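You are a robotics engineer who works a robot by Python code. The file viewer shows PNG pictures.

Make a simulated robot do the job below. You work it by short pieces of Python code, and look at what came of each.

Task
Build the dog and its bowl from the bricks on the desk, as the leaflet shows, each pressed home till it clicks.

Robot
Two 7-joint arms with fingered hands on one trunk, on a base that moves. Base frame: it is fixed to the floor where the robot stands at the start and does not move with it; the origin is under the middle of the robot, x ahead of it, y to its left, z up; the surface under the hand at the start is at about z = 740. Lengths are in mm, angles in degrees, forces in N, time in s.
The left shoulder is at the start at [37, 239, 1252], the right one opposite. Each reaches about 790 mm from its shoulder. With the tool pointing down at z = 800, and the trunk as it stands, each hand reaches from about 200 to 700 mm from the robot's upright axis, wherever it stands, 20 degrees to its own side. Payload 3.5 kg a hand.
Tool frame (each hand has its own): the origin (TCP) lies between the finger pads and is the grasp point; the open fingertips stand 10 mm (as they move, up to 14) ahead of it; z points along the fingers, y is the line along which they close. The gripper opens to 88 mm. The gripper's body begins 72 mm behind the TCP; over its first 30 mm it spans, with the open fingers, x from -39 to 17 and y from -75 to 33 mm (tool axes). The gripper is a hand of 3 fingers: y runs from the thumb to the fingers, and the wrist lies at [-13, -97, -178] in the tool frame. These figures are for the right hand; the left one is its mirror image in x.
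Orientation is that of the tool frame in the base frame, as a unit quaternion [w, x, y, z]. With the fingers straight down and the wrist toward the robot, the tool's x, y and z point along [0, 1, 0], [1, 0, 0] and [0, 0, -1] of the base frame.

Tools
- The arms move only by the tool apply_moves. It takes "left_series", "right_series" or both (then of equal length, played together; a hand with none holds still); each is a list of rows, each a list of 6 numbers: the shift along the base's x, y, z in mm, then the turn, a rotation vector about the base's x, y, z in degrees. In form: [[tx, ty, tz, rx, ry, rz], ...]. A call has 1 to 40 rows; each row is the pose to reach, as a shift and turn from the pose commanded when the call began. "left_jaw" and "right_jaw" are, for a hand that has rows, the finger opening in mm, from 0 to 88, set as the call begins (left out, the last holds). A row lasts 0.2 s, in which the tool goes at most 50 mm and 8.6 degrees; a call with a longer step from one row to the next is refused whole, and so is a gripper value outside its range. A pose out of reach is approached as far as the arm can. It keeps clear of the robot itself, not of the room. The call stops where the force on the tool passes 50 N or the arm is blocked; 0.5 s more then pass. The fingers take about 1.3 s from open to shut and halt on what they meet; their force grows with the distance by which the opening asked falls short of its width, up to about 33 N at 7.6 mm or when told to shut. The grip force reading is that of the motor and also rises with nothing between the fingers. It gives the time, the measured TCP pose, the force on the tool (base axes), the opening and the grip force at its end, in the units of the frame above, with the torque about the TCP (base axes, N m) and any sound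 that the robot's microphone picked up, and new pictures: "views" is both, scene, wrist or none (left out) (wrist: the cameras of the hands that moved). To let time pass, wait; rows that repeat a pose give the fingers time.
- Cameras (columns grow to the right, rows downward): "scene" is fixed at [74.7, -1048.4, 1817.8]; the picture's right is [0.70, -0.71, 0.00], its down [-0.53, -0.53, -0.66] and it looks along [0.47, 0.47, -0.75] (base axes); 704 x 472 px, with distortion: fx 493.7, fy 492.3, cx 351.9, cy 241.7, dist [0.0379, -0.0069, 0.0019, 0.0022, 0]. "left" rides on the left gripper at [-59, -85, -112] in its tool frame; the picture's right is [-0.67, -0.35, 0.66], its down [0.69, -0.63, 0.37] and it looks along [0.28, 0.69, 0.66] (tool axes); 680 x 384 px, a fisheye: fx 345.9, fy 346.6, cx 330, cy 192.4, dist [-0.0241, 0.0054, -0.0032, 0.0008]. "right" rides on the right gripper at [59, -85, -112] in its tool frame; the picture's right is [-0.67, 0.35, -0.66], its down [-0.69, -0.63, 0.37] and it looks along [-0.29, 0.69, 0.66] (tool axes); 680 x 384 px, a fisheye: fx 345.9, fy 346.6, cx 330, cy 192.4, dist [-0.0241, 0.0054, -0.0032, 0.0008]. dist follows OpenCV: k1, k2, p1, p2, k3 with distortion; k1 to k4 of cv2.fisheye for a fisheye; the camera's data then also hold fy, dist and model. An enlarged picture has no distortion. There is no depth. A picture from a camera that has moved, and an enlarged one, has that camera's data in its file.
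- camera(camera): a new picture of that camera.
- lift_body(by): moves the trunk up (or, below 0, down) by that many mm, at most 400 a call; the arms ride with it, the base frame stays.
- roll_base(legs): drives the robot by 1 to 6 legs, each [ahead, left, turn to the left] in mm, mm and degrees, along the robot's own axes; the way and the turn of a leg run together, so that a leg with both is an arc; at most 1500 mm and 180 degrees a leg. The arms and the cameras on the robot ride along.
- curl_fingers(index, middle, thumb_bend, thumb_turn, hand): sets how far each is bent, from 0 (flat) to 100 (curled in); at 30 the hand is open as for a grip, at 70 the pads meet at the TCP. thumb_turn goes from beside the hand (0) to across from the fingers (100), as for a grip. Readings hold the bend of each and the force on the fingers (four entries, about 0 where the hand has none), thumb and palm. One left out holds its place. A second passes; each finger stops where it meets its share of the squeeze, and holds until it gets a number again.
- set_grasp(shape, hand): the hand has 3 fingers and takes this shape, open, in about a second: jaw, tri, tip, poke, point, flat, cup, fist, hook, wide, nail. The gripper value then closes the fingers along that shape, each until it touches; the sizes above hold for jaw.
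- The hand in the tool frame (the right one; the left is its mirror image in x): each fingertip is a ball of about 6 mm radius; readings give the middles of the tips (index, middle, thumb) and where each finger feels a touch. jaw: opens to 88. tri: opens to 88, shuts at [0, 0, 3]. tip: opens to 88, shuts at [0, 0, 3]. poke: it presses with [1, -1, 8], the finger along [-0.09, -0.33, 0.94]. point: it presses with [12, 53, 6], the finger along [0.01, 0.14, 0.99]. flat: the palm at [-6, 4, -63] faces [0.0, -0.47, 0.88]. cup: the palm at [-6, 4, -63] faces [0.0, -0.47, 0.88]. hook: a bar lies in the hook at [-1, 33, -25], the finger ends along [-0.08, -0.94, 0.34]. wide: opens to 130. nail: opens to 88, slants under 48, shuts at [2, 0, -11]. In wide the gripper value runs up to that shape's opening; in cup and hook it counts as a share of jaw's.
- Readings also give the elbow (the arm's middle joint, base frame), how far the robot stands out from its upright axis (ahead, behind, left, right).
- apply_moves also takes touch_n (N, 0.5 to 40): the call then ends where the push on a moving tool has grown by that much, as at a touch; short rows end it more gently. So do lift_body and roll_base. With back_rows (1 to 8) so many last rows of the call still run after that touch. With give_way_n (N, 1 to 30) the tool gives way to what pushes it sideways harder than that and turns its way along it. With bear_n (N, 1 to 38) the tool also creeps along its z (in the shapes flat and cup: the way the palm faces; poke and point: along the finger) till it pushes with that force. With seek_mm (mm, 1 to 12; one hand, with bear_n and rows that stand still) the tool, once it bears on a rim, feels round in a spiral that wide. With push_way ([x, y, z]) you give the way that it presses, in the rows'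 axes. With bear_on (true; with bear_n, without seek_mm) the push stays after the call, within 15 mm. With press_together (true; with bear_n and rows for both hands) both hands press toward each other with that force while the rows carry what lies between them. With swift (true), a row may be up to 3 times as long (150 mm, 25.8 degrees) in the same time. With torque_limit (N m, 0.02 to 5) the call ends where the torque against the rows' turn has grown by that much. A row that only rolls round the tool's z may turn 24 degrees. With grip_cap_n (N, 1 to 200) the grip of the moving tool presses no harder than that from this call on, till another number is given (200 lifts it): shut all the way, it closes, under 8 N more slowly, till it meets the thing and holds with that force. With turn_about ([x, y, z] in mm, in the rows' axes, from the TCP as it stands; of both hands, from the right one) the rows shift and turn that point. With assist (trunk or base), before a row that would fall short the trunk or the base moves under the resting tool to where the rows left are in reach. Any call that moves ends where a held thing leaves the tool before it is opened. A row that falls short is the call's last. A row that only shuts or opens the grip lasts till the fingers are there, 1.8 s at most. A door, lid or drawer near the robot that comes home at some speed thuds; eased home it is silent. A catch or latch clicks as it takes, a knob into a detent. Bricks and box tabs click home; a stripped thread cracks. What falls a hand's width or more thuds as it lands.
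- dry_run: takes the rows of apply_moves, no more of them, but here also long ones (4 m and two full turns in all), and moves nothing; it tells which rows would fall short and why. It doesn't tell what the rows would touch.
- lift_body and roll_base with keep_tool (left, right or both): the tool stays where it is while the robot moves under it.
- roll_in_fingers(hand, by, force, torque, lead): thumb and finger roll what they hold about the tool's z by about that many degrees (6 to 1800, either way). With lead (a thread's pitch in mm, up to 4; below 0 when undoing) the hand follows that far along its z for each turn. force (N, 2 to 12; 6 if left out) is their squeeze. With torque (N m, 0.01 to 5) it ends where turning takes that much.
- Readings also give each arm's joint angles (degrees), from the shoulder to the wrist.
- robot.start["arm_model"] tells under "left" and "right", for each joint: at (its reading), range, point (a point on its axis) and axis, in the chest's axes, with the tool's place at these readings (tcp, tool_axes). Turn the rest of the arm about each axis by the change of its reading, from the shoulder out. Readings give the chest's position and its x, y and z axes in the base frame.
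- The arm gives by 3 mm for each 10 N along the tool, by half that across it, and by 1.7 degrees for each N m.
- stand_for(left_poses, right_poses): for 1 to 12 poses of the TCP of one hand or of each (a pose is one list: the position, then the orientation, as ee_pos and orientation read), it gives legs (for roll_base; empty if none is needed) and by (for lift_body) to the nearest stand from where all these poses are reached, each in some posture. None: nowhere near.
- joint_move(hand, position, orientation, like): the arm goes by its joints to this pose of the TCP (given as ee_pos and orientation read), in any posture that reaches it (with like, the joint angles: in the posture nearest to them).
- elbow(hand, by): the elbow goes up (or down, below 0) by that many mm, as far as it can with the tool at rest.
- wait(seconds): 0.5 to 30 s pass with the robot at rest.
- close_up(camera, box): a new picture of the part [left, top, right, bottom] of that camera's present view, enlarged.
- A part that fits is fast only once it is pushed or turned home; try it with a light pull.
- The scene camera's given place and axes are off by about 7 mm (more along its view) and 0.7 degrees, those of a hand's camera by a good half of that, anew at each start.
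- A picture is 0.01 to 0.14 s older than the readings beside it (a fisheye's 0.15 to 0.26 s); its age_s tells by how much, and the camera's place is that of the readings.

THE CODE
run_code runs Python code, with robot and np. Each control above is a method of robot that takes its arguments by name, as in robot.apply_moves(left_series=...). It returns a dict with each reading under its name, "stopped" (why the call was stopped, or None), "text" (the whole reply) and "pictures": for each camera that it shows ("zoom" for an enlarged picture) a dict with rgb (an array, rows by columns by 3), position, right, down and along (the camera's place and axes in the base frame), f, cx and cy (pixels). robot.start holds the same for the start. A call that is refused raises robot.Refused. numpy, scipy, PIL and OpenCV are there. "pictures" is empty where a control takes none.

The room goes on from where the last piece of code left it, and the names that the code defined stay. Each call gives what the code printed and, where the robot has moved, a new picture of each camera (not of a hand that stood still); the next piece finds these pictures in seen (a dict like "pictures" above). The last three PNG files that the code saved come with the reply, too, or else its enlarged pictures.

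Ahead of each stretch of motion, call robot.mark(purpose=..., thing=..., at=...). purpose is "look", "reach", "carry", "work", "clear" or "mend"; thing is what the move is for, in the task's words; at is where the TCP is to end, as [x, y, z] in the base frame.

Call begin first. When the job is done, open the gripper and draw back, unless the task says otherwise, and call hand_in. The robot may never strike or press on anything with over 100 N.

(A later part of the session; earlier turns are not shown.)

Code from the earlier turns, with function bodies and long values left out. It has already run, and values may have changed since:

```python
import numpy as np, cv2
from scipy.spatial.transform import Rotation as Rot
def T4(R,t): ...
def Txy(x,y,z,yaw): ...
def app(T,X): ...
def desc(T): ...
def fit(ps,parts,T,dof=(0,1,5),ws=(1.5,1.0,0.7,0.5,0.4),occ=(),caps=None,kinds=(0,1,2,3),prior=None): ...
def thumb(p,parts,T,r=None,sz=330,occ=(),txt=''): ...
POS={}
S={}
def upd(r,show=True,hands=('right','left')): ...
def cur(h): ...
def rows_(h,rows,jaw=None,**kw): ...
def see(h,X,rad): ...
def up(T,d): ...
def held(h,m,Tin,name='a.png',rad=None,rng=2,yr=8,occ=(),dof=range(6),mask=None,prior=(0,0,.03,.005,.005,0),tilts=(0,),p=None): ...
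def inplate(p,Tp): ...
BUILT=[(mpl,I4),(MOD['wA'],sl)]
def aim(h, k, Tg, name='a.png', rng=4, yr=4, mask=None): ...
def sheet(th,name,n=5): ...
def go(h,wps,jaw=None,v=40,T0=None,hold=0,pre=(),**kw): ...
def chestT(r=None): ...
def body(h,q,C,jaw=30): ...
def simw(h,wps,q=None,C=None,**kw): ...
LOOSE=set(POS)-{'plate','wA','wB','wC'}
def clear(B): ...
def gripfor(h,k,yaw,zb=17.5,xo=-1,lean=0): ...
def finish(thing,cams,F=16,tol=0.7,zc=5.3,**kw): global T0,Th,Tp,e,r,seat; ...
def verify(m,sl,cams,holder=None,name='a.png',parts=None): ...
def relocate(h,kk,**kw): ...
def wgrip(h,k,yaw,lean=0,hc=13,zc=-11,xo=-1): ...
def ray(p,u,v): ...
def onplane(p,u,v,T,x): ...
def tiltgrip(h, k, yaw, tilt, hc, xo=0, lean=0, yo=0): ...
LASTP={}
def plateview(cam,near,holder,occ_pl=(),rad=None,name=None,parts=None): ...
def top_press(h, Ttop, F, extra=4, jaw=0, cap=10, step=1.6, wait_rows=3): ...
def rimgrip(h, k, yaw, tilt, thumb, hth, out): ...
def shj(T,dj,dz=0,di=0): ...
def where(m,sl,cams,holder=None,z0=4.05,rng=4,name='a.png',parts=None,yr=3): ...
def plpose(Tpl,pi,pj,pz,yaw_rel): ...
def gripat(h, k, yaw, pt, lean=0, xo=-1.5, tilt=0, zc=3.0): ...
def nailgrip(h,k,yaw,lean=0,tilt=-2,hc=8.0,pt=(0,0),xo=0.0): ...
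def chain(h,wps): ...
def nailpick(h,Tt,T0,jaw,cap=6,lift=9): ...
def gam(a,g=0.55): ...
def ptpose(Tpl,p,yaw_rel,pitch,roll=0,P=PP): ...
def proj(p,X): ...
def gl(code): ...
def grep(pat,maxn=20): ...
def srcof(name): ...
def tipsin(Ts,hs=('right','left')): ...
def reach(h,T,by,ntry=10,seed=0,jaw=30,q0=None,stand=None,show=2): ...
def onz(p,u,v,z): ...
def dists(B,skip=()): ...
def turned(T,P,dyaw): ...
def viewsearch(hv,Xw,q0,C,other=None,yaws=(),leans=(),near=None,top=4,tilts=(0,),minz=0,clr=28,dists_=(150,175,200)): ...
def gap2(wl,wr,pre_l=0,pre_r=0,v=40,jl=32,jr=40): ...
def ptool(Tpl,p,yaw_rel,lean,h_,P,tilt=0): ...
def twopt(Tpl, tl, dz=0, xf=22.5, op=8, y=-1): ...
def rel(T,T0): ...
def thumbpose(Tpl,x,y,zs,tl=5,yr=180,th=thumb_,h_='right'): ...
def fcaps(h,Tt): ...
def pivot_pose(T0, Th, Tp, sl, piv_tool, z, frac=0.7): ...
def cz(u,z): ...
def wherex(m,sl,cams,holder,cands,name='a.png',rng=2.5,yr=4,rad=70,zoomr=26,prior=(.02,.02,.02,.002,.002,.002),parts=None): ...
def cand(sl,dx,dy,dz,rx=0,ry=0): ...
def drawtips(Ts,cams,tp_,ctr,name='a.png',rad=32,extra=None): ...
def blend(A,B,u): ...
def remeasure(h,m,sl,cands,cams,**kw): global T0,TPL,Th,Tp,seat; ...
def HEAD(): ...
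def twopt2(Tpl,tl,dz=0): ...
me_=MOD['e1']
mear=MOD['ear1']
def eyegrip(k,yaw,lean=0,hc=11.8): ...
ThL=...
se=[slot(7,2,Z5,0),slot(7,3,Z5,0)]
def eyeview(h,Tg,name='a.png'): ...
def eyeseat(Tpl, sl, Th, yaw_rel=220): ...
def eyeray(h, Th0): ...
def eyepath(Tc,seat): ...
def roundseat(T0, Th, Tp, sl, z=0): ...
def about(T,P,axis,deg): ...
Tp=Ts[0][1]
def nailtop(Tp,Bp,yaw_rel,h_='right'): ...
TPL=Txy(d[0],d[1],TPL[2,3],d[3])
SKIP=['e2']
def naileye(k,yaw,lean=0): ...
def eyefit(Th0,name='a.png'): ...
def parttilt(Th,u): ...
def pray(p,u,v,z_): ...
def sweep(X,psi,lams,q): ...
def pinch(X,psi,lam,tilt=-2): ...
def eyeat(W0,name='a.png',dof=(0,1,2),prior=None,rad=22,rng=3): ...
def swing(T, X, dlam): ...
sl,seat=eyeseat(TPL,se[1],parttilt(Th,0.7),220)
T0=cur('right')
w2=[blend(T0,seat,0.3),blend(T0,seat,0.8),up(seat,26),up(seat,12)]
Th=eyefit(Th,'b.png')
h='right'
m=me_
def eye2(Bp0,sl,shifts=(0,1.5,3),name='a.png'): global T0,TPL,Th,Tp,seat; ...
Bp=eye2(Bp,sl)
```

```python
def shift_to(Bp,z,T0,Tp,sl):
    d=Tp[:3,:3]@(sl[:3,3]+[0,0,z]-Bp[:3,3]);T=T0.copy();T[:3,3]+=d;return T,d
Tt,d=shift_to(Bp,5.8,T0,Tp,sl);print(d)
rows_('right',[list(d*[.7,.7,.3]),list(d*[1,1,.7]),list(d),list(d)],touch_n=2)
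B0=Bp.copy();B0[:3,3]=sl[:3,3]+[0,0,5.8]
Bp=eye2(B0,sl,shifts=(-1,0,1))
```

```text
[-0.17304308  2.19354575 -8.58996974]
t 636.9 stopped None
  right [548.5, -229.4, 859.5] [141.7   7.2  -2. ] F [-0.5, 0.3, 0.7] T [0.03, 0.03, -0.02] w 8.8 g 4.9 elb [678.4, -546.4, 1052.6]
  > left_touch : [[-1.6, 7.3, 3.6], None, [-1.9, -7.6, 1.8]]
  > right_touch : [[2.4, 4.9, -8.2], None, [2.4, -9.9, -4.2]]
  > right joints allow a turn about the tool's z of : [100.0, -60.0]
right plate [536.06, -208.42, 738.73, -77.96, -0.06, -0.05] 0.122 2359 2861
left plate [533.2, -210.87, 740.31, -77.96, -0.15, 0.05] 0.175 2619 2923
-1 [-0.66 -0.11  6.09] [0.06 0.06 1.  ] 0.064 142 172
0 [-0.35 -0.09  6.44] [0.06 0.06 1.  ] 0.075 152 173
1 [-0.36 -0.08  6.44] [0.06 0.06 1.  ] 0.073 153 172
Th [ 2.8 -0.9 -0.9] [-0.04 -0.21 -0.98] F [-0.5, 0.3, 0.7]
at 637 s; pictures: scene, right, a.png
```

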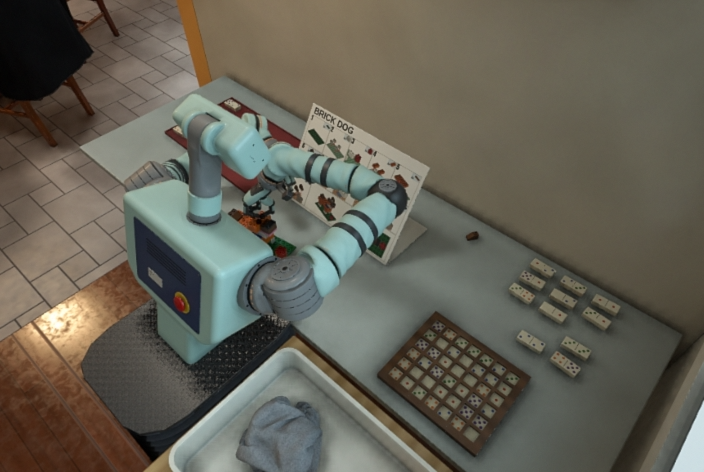

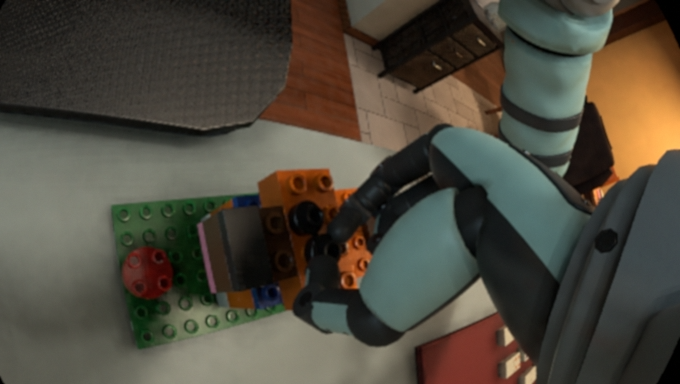

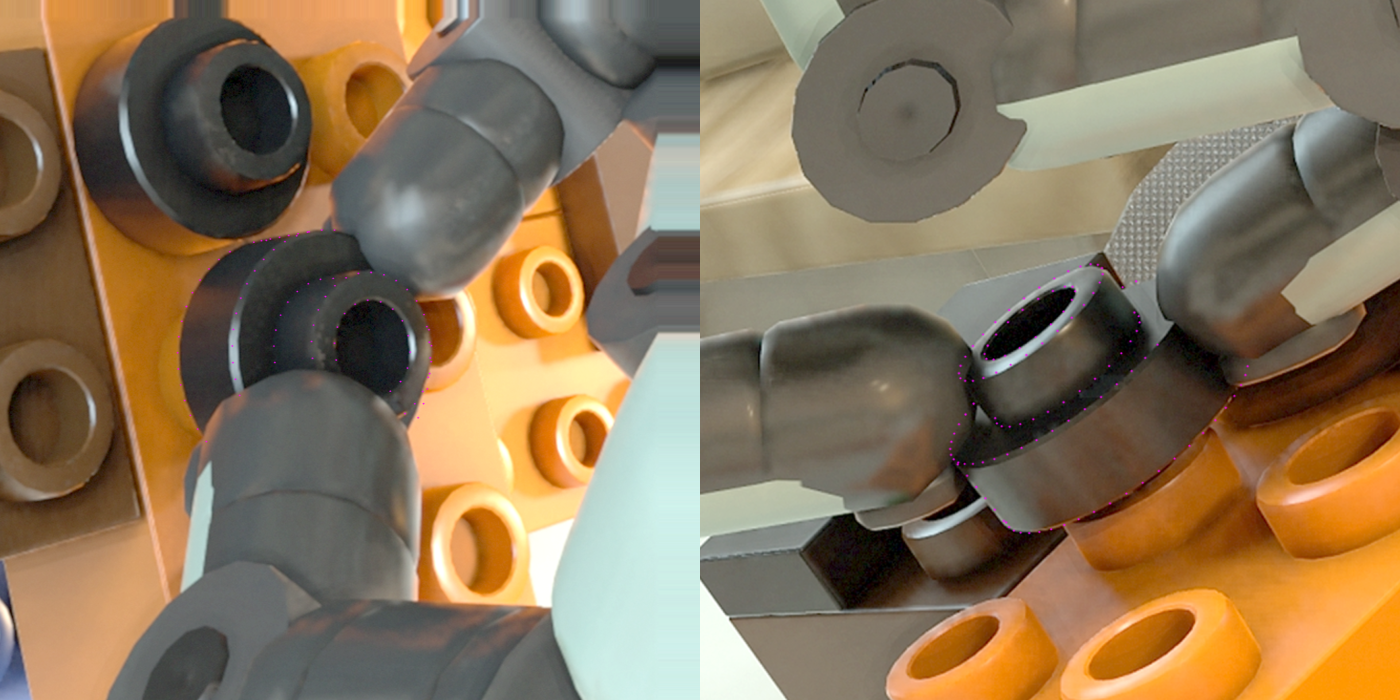

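```python
robot.mark(purpose='work',thing='second eye',at=[548.,-229.,853.])
Tt,d=shift_to(Bp,Bp[2,3]-sl[2,3],T0,Tp,sl);print(d)
rows_('right',[[d[0],d[1],-z_] for z_ in (1,2,3,3.8,4.6,5.4,6.2,7.0)],touch_n=4)
print(S.get('sound'))
B0=Bp.copy();B0[:3,3]=sl[:3,3]+[0,0,2.8]
Bp=eye2(B0,sl,shifts=(-1.5,0,1.5))
```

```text
[ 1.52462203e-01 -3.31017167e-01  3.14306595e-04]
t 639.0 stopped stopped in row 8 (right hand): the force on the tool changed by as much as was asked; the commanded pose now lies on the row's line, as far along as the tool got
  right [548.8, -227.9, 856.1] [141.7   7.2  -2. ] F [0.2, -0.6, 1.8] T [0.03, 0.03, 0.01] w 9.0 g 4.0 elb [682.4, -548.5, 1050.1]
  > left_touch : [[-2.1, 6.5, 2.5], None, [-1.9, -7.9, 1.7]]
  > right_touch : [[3.0, 5.1, -6.5], None, [3.1, -11.0, -6.1]]
  > right joints allow a turn about the tool's z of : [100.0, -60.0]
  > stopped in row 8 (right hand) : the force on the tool changed by as much as was asked; the commanded pose now lies on the row's line, as far along as the tool got
None
right plate [536.18, -208.07, 740.19, -77.98, -0.05, -0.03] 0.119 2329 2832
left plate [533.21, -210.91, 740.37, -77.93, -0.14, 0.05] 0.174 2580 2857
-1.5 [-0.22  0.03  2.71] [0.09 0.14 0.99] 0.065 151 172
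0 [-0.2   0.05  2.71] [0.09 0.14 0.99] 0.063 152 172
1.5 [ 0.74 -0.01  4.25] [0.11 0.15 0.98] 0.08 107 165
Th [ 3.06 -1.3  -1.44] [-0.08 -0.27 -0.96] F [0.2, -0.6, 1.8]
at 639 s; pictures: scene, right, a.png
```

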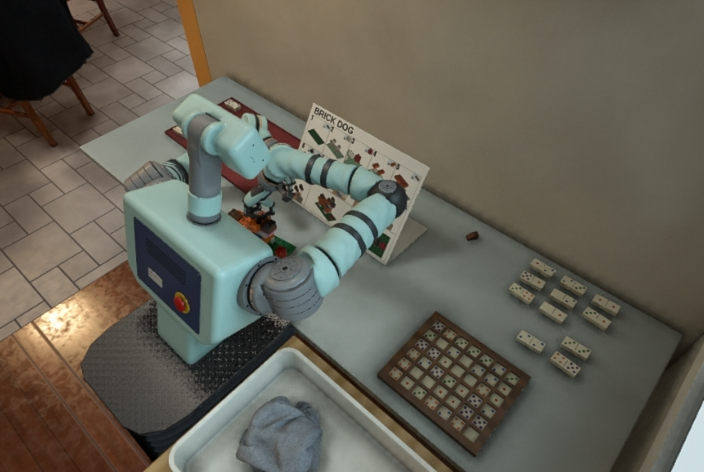

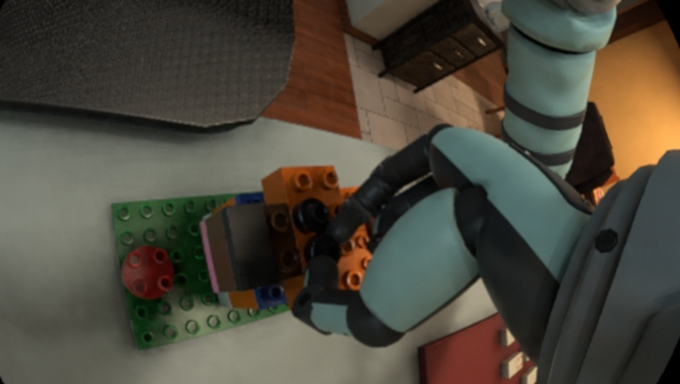

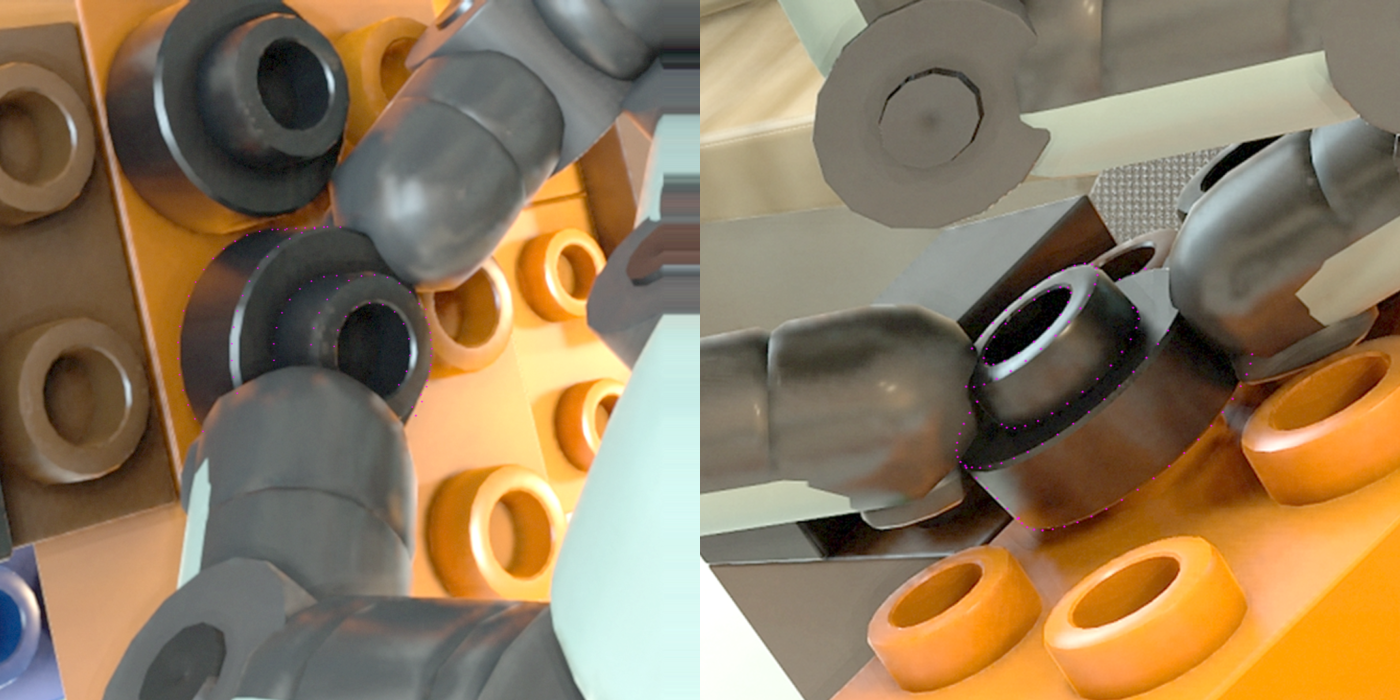

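```python
rows_('right',[[0,0,0.5],[0,0,1.0],[0,0,1.2]],jaw=17)
Tn=cur('right');Ttop=nailtop(Tp,Bp,220);print(desc(Ttop),desc(T0))
Tc=up(T0,1.2)
go('right',[up(Tc,6),up(Ttop,6.5)],v=6,T0=Tc,hold=1)
Bp=eye2(Bp,sl,shifts=(-1.5,0,1.5))
```

```text
t 640.6 stopped None
  right [548.3, -226.2, 855.5] [141.7   7.2  -2. ] F [0.2, -0.6, -0.2] T [0.01, 0.0, -0.01] w 17.6 g 0.0 elb [682.4, -548.5, 1050.1]
  > left_touch : [[-1.3, 6.3, 3.1], None, [-2.0, -7.5, 2.1]]
  > right_touch : [[3.8, 19.2, -4.9], None, None]
  > right joints allow a turn about the tool's z of : [100.0, -60.0]
[549.69, -226.94, 865.1, -127.98, 0.0, 178.0] [550.09, -226.43, 856.34, -128.07, 1.97, -172.8]
t 641.7 stopped None
  right [548.9, -230.3, 871.8] [ 1.421e+02 -2.100e+00 -1.000e-01] F [-0.2, 0.1, -0.4] T [-0.01, -0.01, 0.0] w 17.6 g 0.1 elb [682.3, -570.0, 1031.0]
  > left_touch : [[-2.2, 7.4, 3.0], None, [-1.9, -8.0, 2.6]]
  > right joints allow a turn about the tool's z of : [120.0, -50.0]
right plate [531.52, -206.09, 741.27, -78.67, 0.55, -0.16] 0.147 2158 3140
left plate [531.02, -208.8, 740.46, -78.27, -0.13, 0.07] 0.172 2806 3097
-1.5 [-0.15 -0.03  2.72] [0.04 0.16 0.99] 0.09 147 224
0 [-0.48  0.18  2.88] [0.09 0.14 0.99] 0.075 163 226
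1.5 [0.79 0.07 3.09] [0.   0.17 0.99] 0.105 131 224
Th [ 2.9   4.43 12.14] [-0.05 -0.13 -0.99] F [-0.2, 0.1, -0.4]
at 642 s; pictures: scene, right, a.png
```

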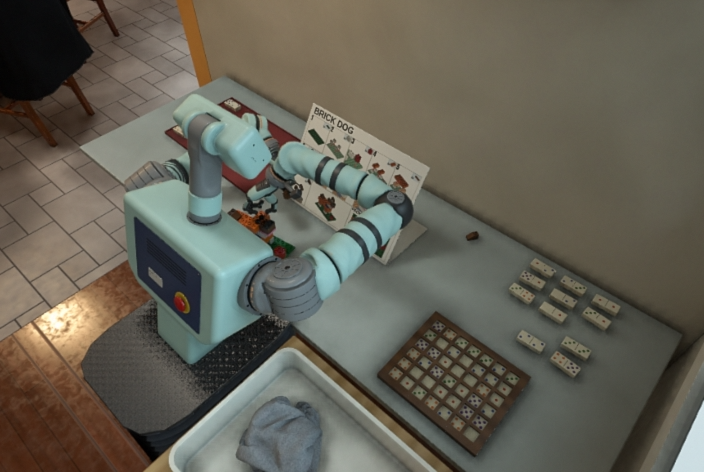

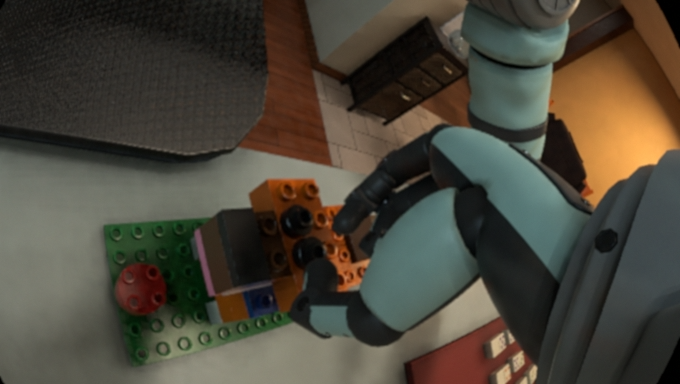

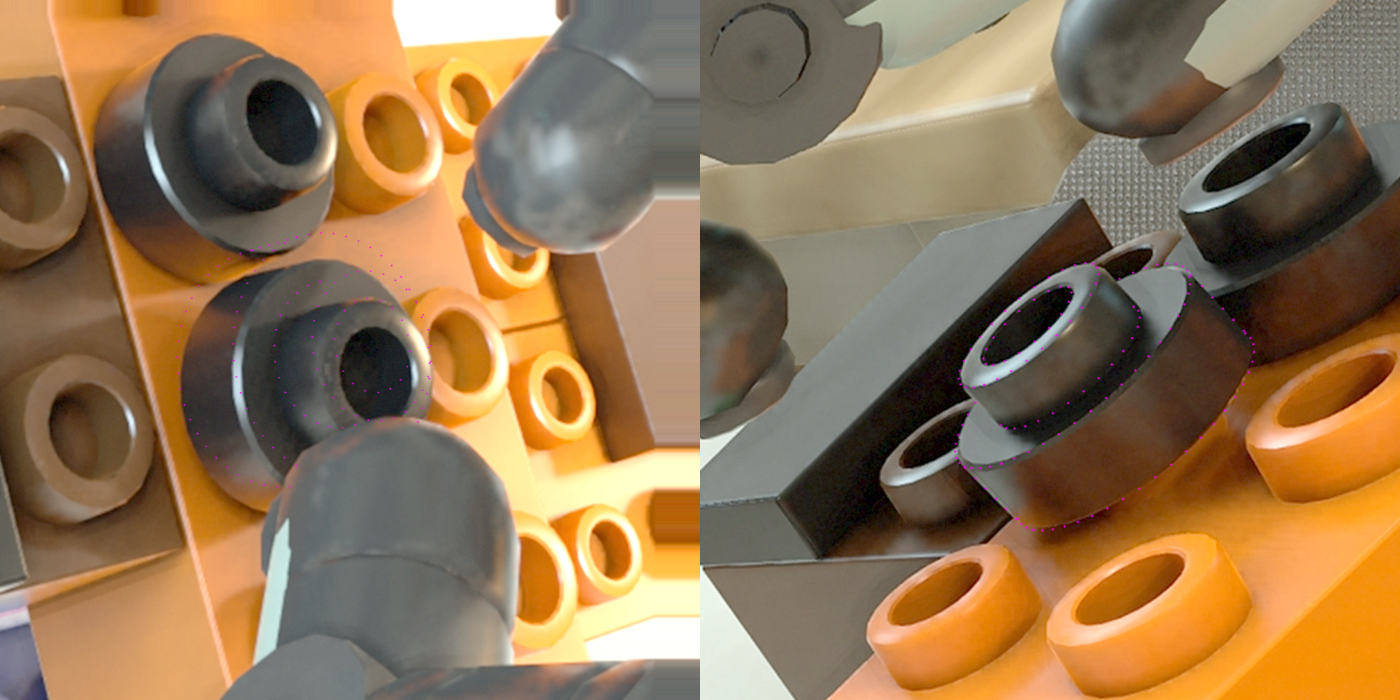

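```python
d_=desc(LASTP['left']);TPL=Txy(d_[0]+1.5,d_[1]+0.5,TPL[2,3],d_[3])
rows_('right',[[-1.5,1.5,0]]*2,jaw=0,grip_cap_n=10)
B0=Bp.copy();B0[:3,3]=sl[:3,3]+[-0.2,0,2.7]
Bp=eye2(B0,sl,shifts=(0,))
tips=app(np.linalg.inv(Tp)@T0,np.array(S['right_fingertips'])[[0,2]]);top=app(Bp,[0,0,10.35])
print('tips',(tips-sl[:3,3]).round(2),'mid',(tips.mean(0)-sl[:3,3]).round(2),'top',(top-sl[:3,3]).round(2),S['right_fingertips'])
```

```text
t 642.6 stopped None
  right [547.4, -227.5, 870.8] [142.1  -2.1   0. ] F [0.0, -0.8, -0.3] T [0.02, 0.0, 0.05] w 2.2 g 0.1 elb [682.7, -564.7, 1028.4]
  > left_touch : [[-1.6, 6.7, 2.3], None, [-1.4, -7.5, 1.1]]
  > right joints allow a turn about the tool's z of : [120.0, -50.0]
right plate [535.2, -208.05, 740.11, -78.32, -0.05, -0.01] 0.112 2531 2981
left plate [531.23, -209.1, 740.31, -78.29, -0.09, 0.07] 0.172 2585 2852
0 [-0.14 -0.    2.74] [0.09 0.14 0.99] 0.084 192 204
Th [ 2.59 -0.19 13.52] [-0.05 -0.12 -0.99] F [0.0, -0.8, -0.3]
tips [[-3.19 -2.63 27.12]
 [ 7.77  7.63 26.79]] mid [ 2.29  2.5  26.96] top [ 0.77  1.46 12.95] [[2.6, 4.7, -10.7], [-7.3, -2.8, -40.0], [1.9, -10.3, -10.9]]
at 643 s; pictures: scene, right, a.png
```

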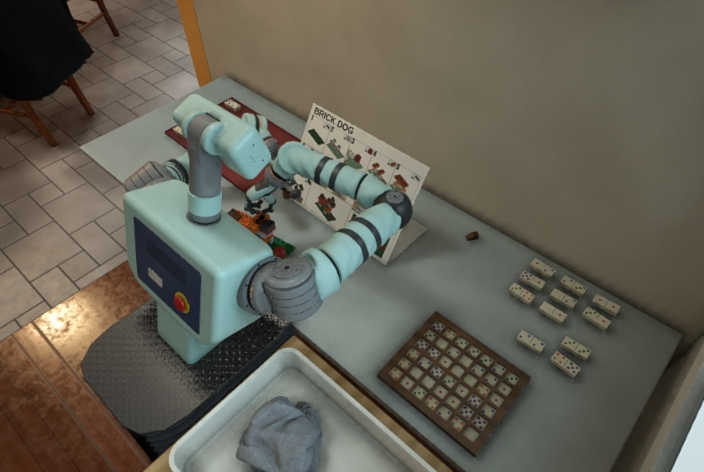

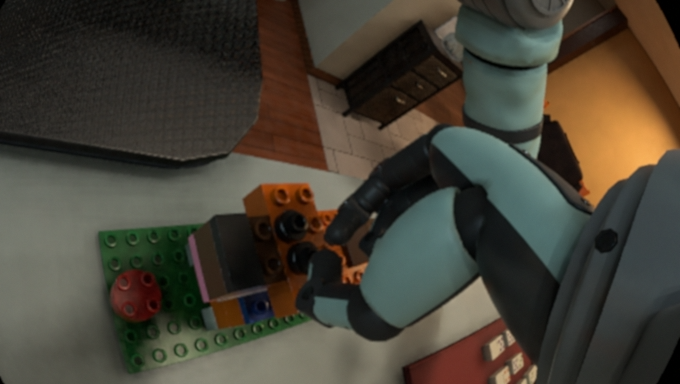

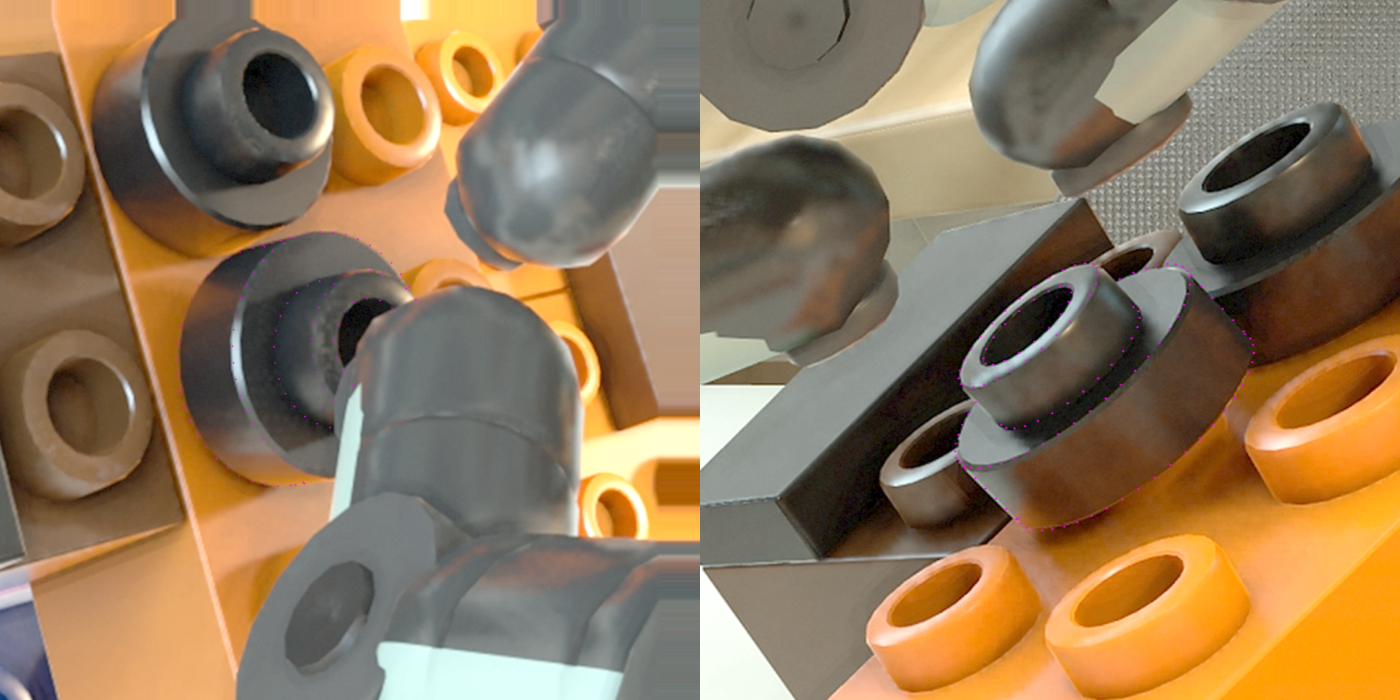

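```python
d=Tp[:3,:3]@np.array([-1.4,-1.3,0]);print(d)
r=rows_('right',[[d[0]*.6,d[1]*.6,-1.5]]+[[d[0],d[1],-z_] for z_ in (3,4.5,6,7,8,9,10,11,12,13)],touch_n=12)
print([l for l in r['text'].split('\n') if 'sound' in l.lower() or 'click' in l.lower()])
B0=sl.copy();B0[2,3]+=0.5
Bp=eye2(B0,sl,shifts=(0,1.5))
```

```text
[-1.55659576e+00  1.10770424e+00 -9.70321168e-04]
t 645.1 stopped None
  right [544.9, -226.9, 860.5] [142.  -2.   0.] F [-2.3, 1.8, 6.1] T [-0.07, -0.02, -0.02] w 0.0 g 10.3 elb [681.2, -564.5, 1023.2]
  > left_touch : [[-1.7, 7.3, 3.1], None, [-2.1, -8.4, 2.7]]
  > right joints allow a turn about the tool's z of : [120.0, -50.0]
[]
right plate [534.79, -206.94, 740.8, -78.14, -0.03, -0.01] 0.108 2468 2902
left plate [531.41, -208.93, 740.19, -78.26, -0.09, 0.03] 0.172 2470 2775
0 [0.27 0.02 0.55] [-0.02  0.04  1.  ] 0.084 110 131
1.5 [0.07 0.12 0.87] [ 0.03 -0.01  1.  ] 0.1 109 144
Th [ 2.32 -3.15  5.54] [-0.04  0.03 -1.  ] F [-2.3, 1.8, 6.1]
at 645 s; pictures: scene, right, a.png
```

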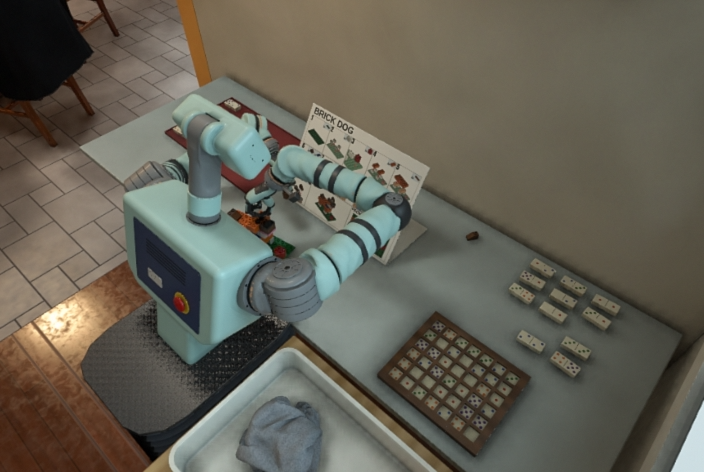

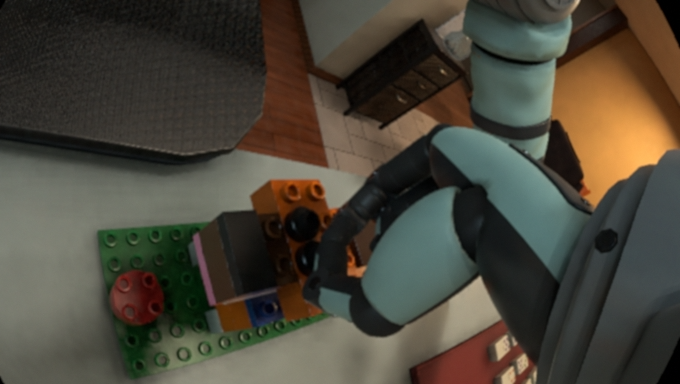

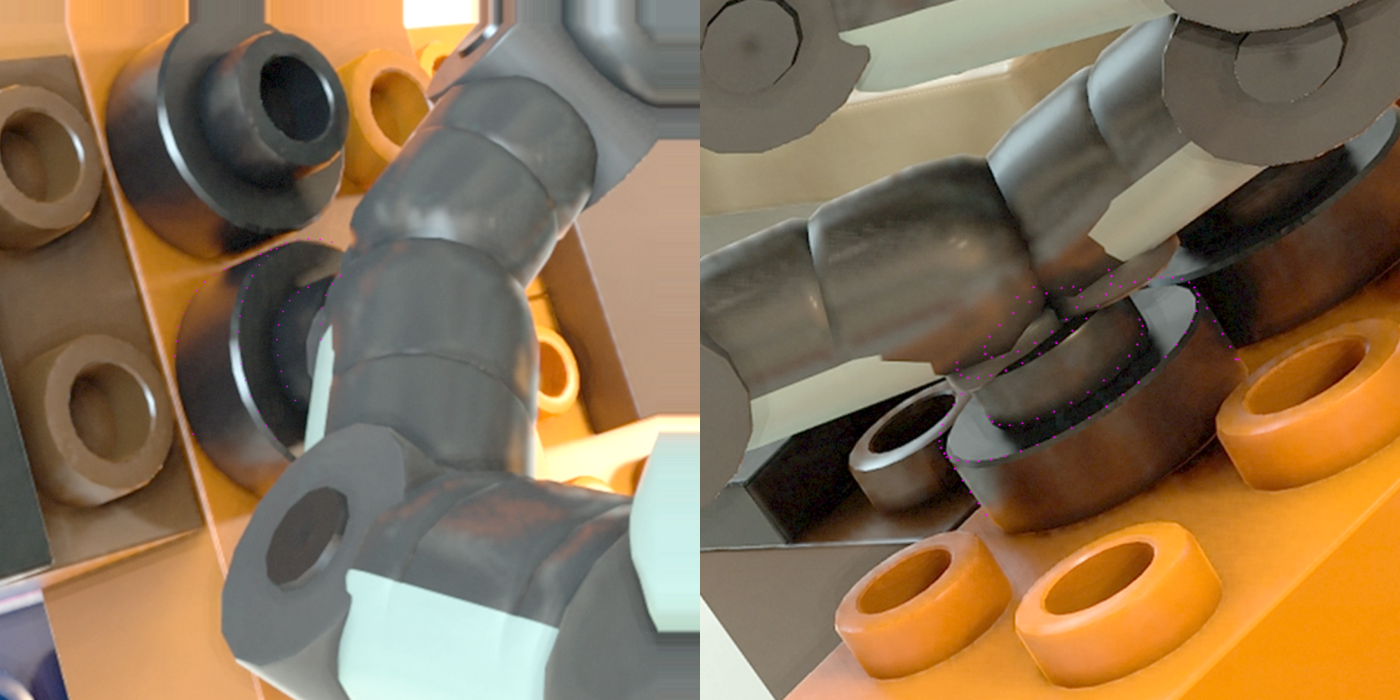

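```python
r=rows_('right',[[-0.2,0.15,-z_] for z_ in (0.6,1.2,1.8,2.4,3.0)],touch_n=8)
print([l for l in r['text'].split('\n') if 'sound' in l.lower() or 'click' in l.lower()])
Bp=eye2(sl.copy(),sl,shifts=(0,))
```

```text
t 646.9 stopped stopped in row 5 (right hand): the force on the tool changed by as much as was asked; the commanded pose now lies on the row's line, as far along as the tool got
  right [544.9, -226.5, 860.3] [142.1  -2.1   0. ] F [-0.1, 0.3, 2.5] T [0.01, 0.0, -0.01] w 0.0 g 10.4 elb [681.2, -564.5, 1023.2]
  > left_touch : [[-1.5, 7.5, 3.0], None, [-2.3, -8.9, 2.7]]
  > right joints allow a turn about the tool's z of : [120.0, -50.0]
  > heard : click
  > stopped in row 5 (right hand) : the force on the tool changed by as much as was asked; the commanded pose now lies on the row's line, as far along as the tool got
['heard: click']
right plate [534.74, -206.92, 740.91, -78.13, -0.02, 0.05] 0.113 2467 2903
left plate [531.09, -209.09, 740.59, -78.26, -0.08, 0.09] 0.182 2492 2784
0 [-0.12  0.15 -0.13] [ 0.03 -0.01  1.  ] 0.065 100 127
Th [ 2.35 -3.05  5.92] [ 0.03  0.02 -1.  ] F [-0.1, 0.3, 2.5]
at 647 s; pictures: scene, a.png
```

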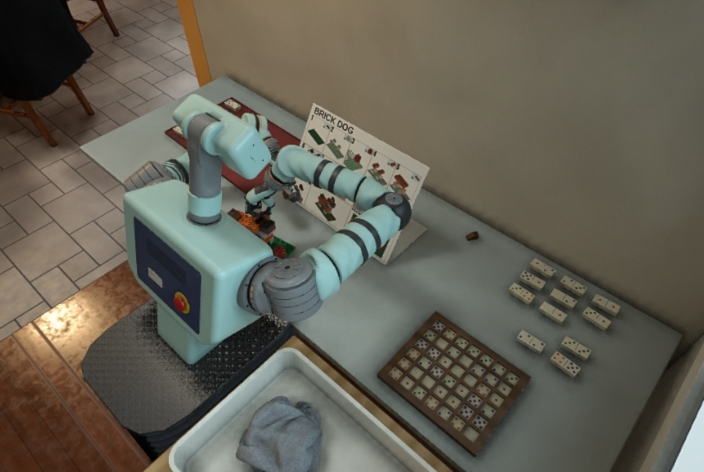

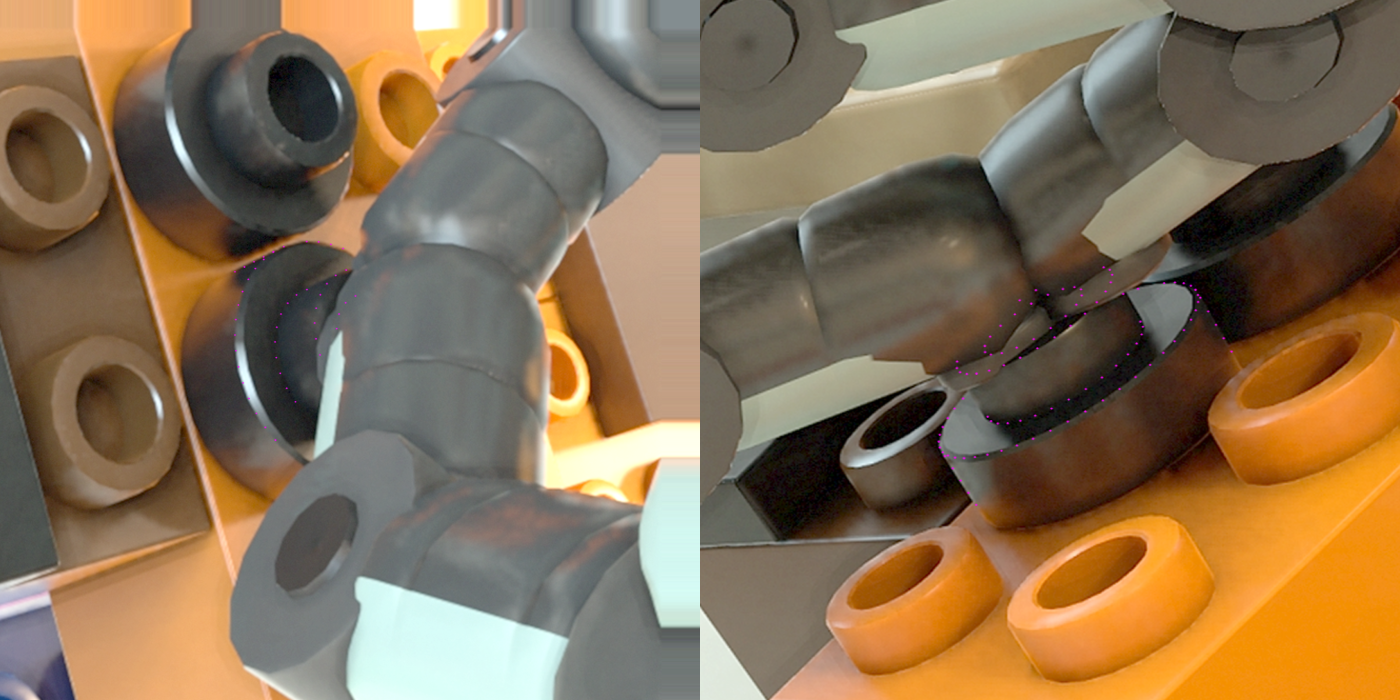

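```python
BUILT.append((me_,se[1]));LOOSE.discard('e2')
d_=desc(LASTP['right']);TPL=Txy(533.3,-207.9,TPL[2,3],-78.2)
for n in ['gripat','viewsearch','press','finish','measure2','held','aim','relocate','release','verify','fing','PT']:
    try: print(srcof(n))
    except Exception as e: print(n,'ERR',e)
print(desc(ThL),POS['ear2'],mear.a,mear.b,mear.h,mear.studs,SKIP)
```

```text
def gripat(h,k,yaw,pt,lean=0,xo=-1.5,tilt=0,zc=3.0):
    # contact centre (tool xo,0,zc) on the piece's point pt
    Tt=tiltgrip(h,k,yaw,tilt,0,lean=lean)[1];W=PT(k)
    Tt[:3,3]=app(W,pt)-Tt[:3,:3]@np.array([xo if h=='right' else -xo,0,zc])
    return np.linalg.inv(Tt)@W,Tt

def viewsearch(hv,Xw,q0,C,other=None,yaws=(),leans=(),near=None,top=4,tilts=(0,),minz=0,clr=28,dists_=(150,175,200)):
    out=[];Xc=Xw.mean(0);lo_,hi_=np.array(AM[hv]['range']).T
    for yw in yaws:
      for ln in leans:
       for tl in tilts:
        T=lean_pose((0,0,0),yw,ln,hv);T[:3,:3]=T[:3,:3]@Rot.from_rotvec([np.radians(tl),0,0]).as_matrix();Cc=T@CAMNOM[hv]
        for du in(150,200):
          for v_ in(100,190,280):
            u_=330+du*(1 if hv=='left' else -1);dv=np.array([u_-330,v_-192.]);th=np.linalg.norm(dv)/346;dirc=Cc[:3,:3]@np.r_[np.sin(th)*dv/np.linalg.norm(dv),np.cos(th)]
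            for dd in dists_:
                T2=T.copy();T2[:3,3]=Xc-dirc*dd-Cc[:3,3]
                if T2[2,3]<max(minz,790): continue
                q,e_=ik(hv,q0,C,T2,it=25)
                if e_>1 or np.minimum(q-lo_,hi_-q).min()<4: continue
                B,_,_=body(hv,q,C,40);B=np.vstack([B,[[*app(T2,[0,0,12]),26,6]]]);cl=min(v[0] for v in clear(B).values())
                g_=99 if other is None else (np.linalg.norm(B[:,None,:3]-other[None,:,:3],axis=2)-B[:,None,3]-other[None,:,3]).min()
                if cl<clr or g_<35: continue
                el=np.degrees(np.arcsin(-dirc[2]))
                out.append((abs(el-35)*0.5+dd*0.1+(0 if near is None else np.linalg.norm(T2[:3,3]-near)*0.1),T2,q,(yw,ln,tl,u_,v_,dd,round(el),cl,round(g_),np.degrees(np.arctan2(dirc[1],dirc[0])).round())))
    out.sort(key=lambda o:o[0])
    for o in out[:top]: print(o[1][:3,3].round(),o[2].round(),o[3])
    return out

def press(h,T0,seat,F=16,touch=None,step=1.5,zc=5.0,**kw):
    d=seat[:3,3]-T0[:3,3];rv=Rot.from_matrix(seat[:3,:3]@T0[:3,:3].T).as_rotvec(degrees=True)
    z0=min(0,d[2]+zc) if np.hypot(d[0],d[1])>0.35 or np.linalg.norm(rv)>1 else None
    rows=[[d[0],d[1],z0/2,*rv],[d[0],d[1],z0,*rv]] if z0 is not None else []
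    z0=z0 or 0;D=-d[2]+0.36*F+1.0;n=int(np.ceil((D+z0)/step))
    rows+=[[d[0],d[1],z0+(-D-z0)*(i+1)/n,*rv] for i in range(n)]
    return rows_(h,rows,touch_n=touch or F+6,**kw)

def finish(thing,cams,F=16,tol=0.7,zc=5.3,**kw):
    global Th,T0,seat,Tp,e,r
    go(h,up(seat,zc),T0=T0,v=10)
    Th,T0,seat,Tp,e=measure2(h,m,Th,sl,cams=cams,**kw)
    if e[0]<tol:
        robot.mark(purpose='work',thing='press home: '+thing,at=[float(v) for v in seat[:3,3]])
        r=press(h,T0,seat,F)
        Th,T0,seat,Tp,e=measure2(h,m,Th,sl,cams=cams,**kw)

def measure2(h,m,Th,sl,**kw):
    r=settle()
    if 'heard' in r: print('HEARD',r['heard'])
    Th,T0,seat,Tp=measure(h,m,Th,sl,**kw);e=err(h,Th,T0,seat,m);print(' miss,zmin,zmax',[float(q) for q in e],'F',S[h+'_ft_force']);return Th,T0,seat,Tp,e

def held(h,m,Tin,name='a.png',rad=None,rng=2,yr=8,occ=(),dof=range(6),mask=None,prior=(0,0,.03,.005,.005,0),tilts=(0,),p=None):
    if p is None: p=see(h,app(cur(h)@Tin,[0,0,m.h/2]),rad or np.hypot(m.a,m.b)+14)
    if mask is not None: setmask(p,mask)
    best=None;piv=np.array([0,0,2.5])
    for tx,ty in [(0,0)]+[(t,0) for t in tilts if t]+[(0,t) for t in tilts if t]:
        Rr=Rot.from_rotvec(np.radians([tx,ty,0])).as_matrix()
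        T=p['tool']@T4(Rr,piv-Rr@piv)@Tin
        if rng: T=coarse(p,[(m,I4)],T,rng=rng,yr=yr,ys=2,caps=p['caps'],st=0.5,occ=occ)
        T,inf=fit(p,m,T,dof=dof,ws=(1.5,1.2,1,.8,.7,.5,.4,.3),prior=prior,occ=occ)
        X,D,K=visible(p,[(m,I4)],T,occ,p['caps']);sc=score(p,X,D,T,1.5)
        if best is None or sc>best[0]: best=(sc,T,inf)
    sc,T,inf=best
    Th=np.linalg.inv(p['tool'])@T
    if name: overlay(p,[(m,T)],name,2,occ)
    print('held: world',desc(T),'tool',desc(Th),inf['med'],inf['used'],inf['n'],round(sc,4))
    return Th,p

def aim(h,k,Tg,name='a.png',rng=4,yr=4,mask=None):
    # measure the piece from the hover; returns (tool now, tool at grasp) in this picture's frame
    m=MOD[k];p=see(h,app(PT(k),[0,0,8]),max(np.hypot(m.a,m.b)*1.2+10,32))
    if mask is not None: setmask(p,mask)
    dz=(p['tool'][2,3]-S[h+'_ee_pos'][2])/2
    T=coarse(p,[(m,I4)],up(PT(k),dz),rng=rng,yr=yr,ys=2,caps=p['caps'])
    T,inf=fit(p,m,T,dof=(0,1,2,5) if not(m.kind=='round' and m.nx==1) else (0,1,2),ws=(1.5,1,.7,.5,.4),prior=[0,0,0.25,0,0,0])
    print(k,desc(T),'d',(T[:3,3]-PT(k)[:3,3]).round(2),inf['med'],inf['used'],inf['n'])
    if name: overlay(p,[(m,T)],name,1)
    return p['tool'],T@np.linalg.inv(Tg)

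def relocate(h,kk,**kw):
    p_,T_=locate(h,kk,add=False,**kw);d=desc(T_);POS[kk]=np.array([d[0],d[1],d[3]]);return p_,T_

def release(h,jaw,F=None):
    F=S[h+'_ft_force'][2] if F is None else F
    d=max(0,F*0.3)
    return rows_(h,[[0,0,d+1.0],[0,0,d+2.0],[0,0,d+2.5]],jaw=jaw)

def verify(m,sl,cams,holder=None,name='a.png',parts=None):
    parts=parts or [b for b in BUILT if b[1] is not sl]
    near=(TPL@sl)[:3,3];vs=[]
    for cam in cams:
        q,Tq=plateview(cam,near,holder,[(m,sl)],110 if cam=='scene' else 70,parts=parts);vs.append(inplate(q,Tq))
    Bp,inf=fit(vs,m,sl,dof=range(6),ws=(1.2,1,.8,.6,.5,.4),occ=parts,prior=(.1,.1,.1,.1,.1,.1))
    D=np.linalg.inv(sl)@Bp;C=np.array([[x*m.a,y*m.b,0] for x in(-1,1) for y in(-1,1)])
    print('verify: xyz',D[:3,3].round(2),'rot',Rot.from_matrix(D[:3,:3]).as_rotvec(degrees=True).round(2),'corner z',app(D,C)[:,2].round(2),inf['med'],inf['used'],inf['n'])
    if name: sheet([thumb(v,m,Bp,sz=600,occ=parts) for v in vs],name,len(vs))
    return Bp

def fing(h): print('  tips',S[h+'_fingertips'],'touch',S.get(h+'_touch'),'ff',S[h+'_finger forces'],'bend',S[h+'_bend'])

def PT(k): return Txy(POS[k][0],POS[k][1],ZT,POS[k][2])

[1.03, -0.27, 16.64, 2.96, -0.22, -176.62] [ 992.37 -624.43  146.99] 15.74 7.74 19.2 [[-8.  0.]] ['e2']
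at 647 s; pictures: none, as the robot has not moved
```

```python
SKIP[:]=['ear2']
Tg,Tt=gripat('right','ear2',57,[-2.5,0,14.5],lean=-10,xo=0,tilt=-2);print(desc(Tt),desc(Tg))
T0=cur('right')
wr=[up(T0,30),turned(T0,(620,-430,900),-25),turned(T0,(770,-620,860),-60),turned(Tt,(900,-640,815),3),up(Tt,42)]
q,wst,me=simw('right',wr,jaw=20)
q,wst,me=simw('right',[Tt],q=q,jaw=30)
chain('right',wr+[Tt])
B=body('right',q,chestT(),88)[0];print({k:v for k,v in clear(B).items() if v[0]<60})
```

```text
[993.97, -625.59, 756.18, 146.65, 9.99, 177.97] [4.98, -0.51, 16.84, 0.01, 10.0, -178.0]
right ikerr 0.1 elbow [ 638. -734.  997.] wrist [ 922. -702.  972.] q [ 85.  57. -63.  49. 128. -62. -41.] {'wall': (46, 'finger'), 'build': (-6, 'finger')}
right ikerr 0.1 elbow [ 640. -724.  975.] wrist [ 922. -702.  930.] q [ 81.  54. -62.  45. 128. -59. -46.] {'wall': (43, 'finger')}
every row is in reach
{'wall': (26, 'finger')}
at 647 s; pictures: scene
```

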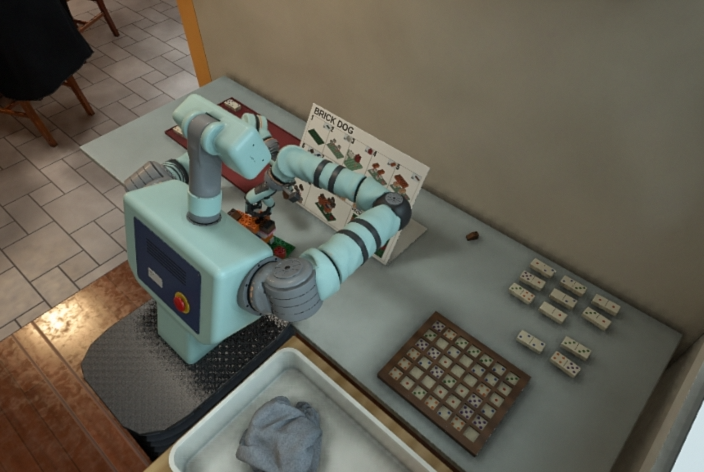

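```python
robot.mark(purpose='reach',thing='second ear',at=[float(v) for v in Tt[:3,3].round()])
go('right',wr,v=42,pre=[[0,0,5]])
upd(robot.set_grasp(shape='tip',hand='right'),hands=('right',))
Tn,Tgo=aim('right','ear2',Tg,rng=6,yr=6);print(desc(Tn),desc(Tgo))
```

```text
t 651.9 stopped None
  right [993.7, -624.5, 797.4] [ 57.4  -1.7 -10.3] F [0.2, -0.8, -0.5] T [0.01, 0.02, -0.01] w 0.0 g 9.7 elb [634.3, -742.4, 996.8]
  > left_touch : [[-2.1, 7.3, 3.6], None, [-1.9, -7.6, 2.1]]
  > right joints allow a turn about the tool's z of : [30.0, -10.0]
t 652.8 stopped None
  right [993.8, -624.5, 797.4] [ 57.4  -1.7 -10.3] F [0.4, 0.3, 0.8] T [-0.02, -0.01, -0.02] w 79.0 g 0.1 elb [634.3, -742.4, 996.8]
  > left_touch : [[-1.8, 7.3, 3.0], None, [-1.5, -8.1, 1.7]]
ear2 [991.08, -623.92, 739.3, 146.95, 0.0, 0.0] d [-1.29  0.51  0.58] 0.053 208 210
[996.5, -624.48, 797.72, 146.88, 10.27, 178.05] [992.68, -625.08, 756.76, 146.61, 9.99, 177.97]
at 653 s; pictures: scene, right, a.png
```

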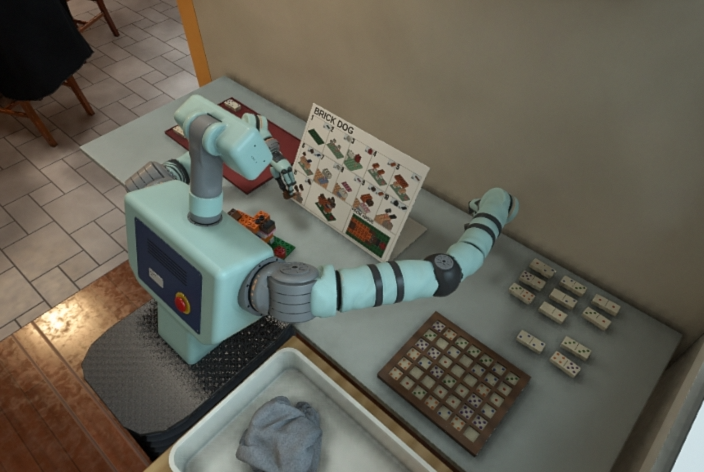

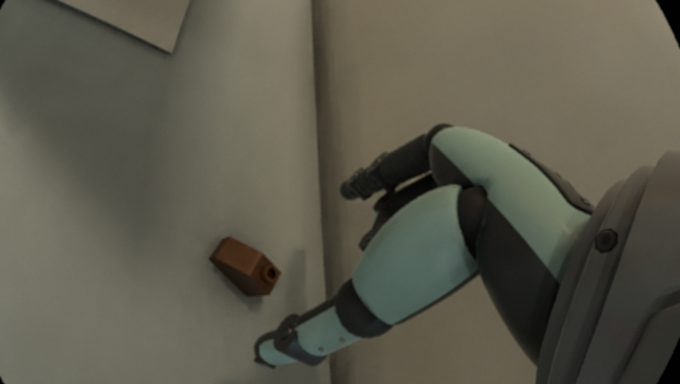

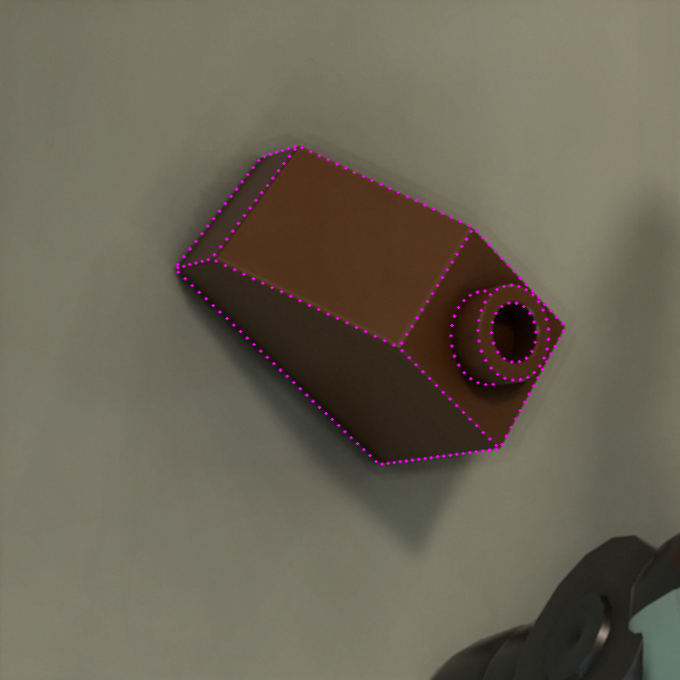

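```python
go('right',[up(Tgo,22),Tgo],jaw=30,T0=Tn,v=10,hold=1)
Th,p=held('right',mear,Tg,rng=3,yr=4)
tips=app(np.linalg.inv(Th),np.array(S['right_fingertips'])[[0,2]]);print(tips.round(1),tips.mean(0).round(1))
```

```text
t 656.8 stopped None
  right [990.7, -625.8, 756.9] [56.8 -1.9 -9.9] F [0.4, 0.5, 0.2] T [0.01, -0.02, -0.01] w 30.0 g 0.0 elb [633.3, -735.5, 974.1]
  > left_touch : [[-2.5, 7.2, 2.9], None, [-1.5, -8.1, 1.6]]
  > right joints allow a turn about the tool's z of : [20.0, -10.0]
held: world [991.22, -624.67, 739.63, 147.12, -0.1, -0.22] tool [5.43, -0.09, 17.54, -0.34, 9.89, -178.36] 0.054 162 166 0.0533
[[ -2.4 -19.4  15.3]
 [ -2.4  21.9  14.4]] [-2.4  1.2 14.9]
at 657 s; pictures: scene, right, a.png
```

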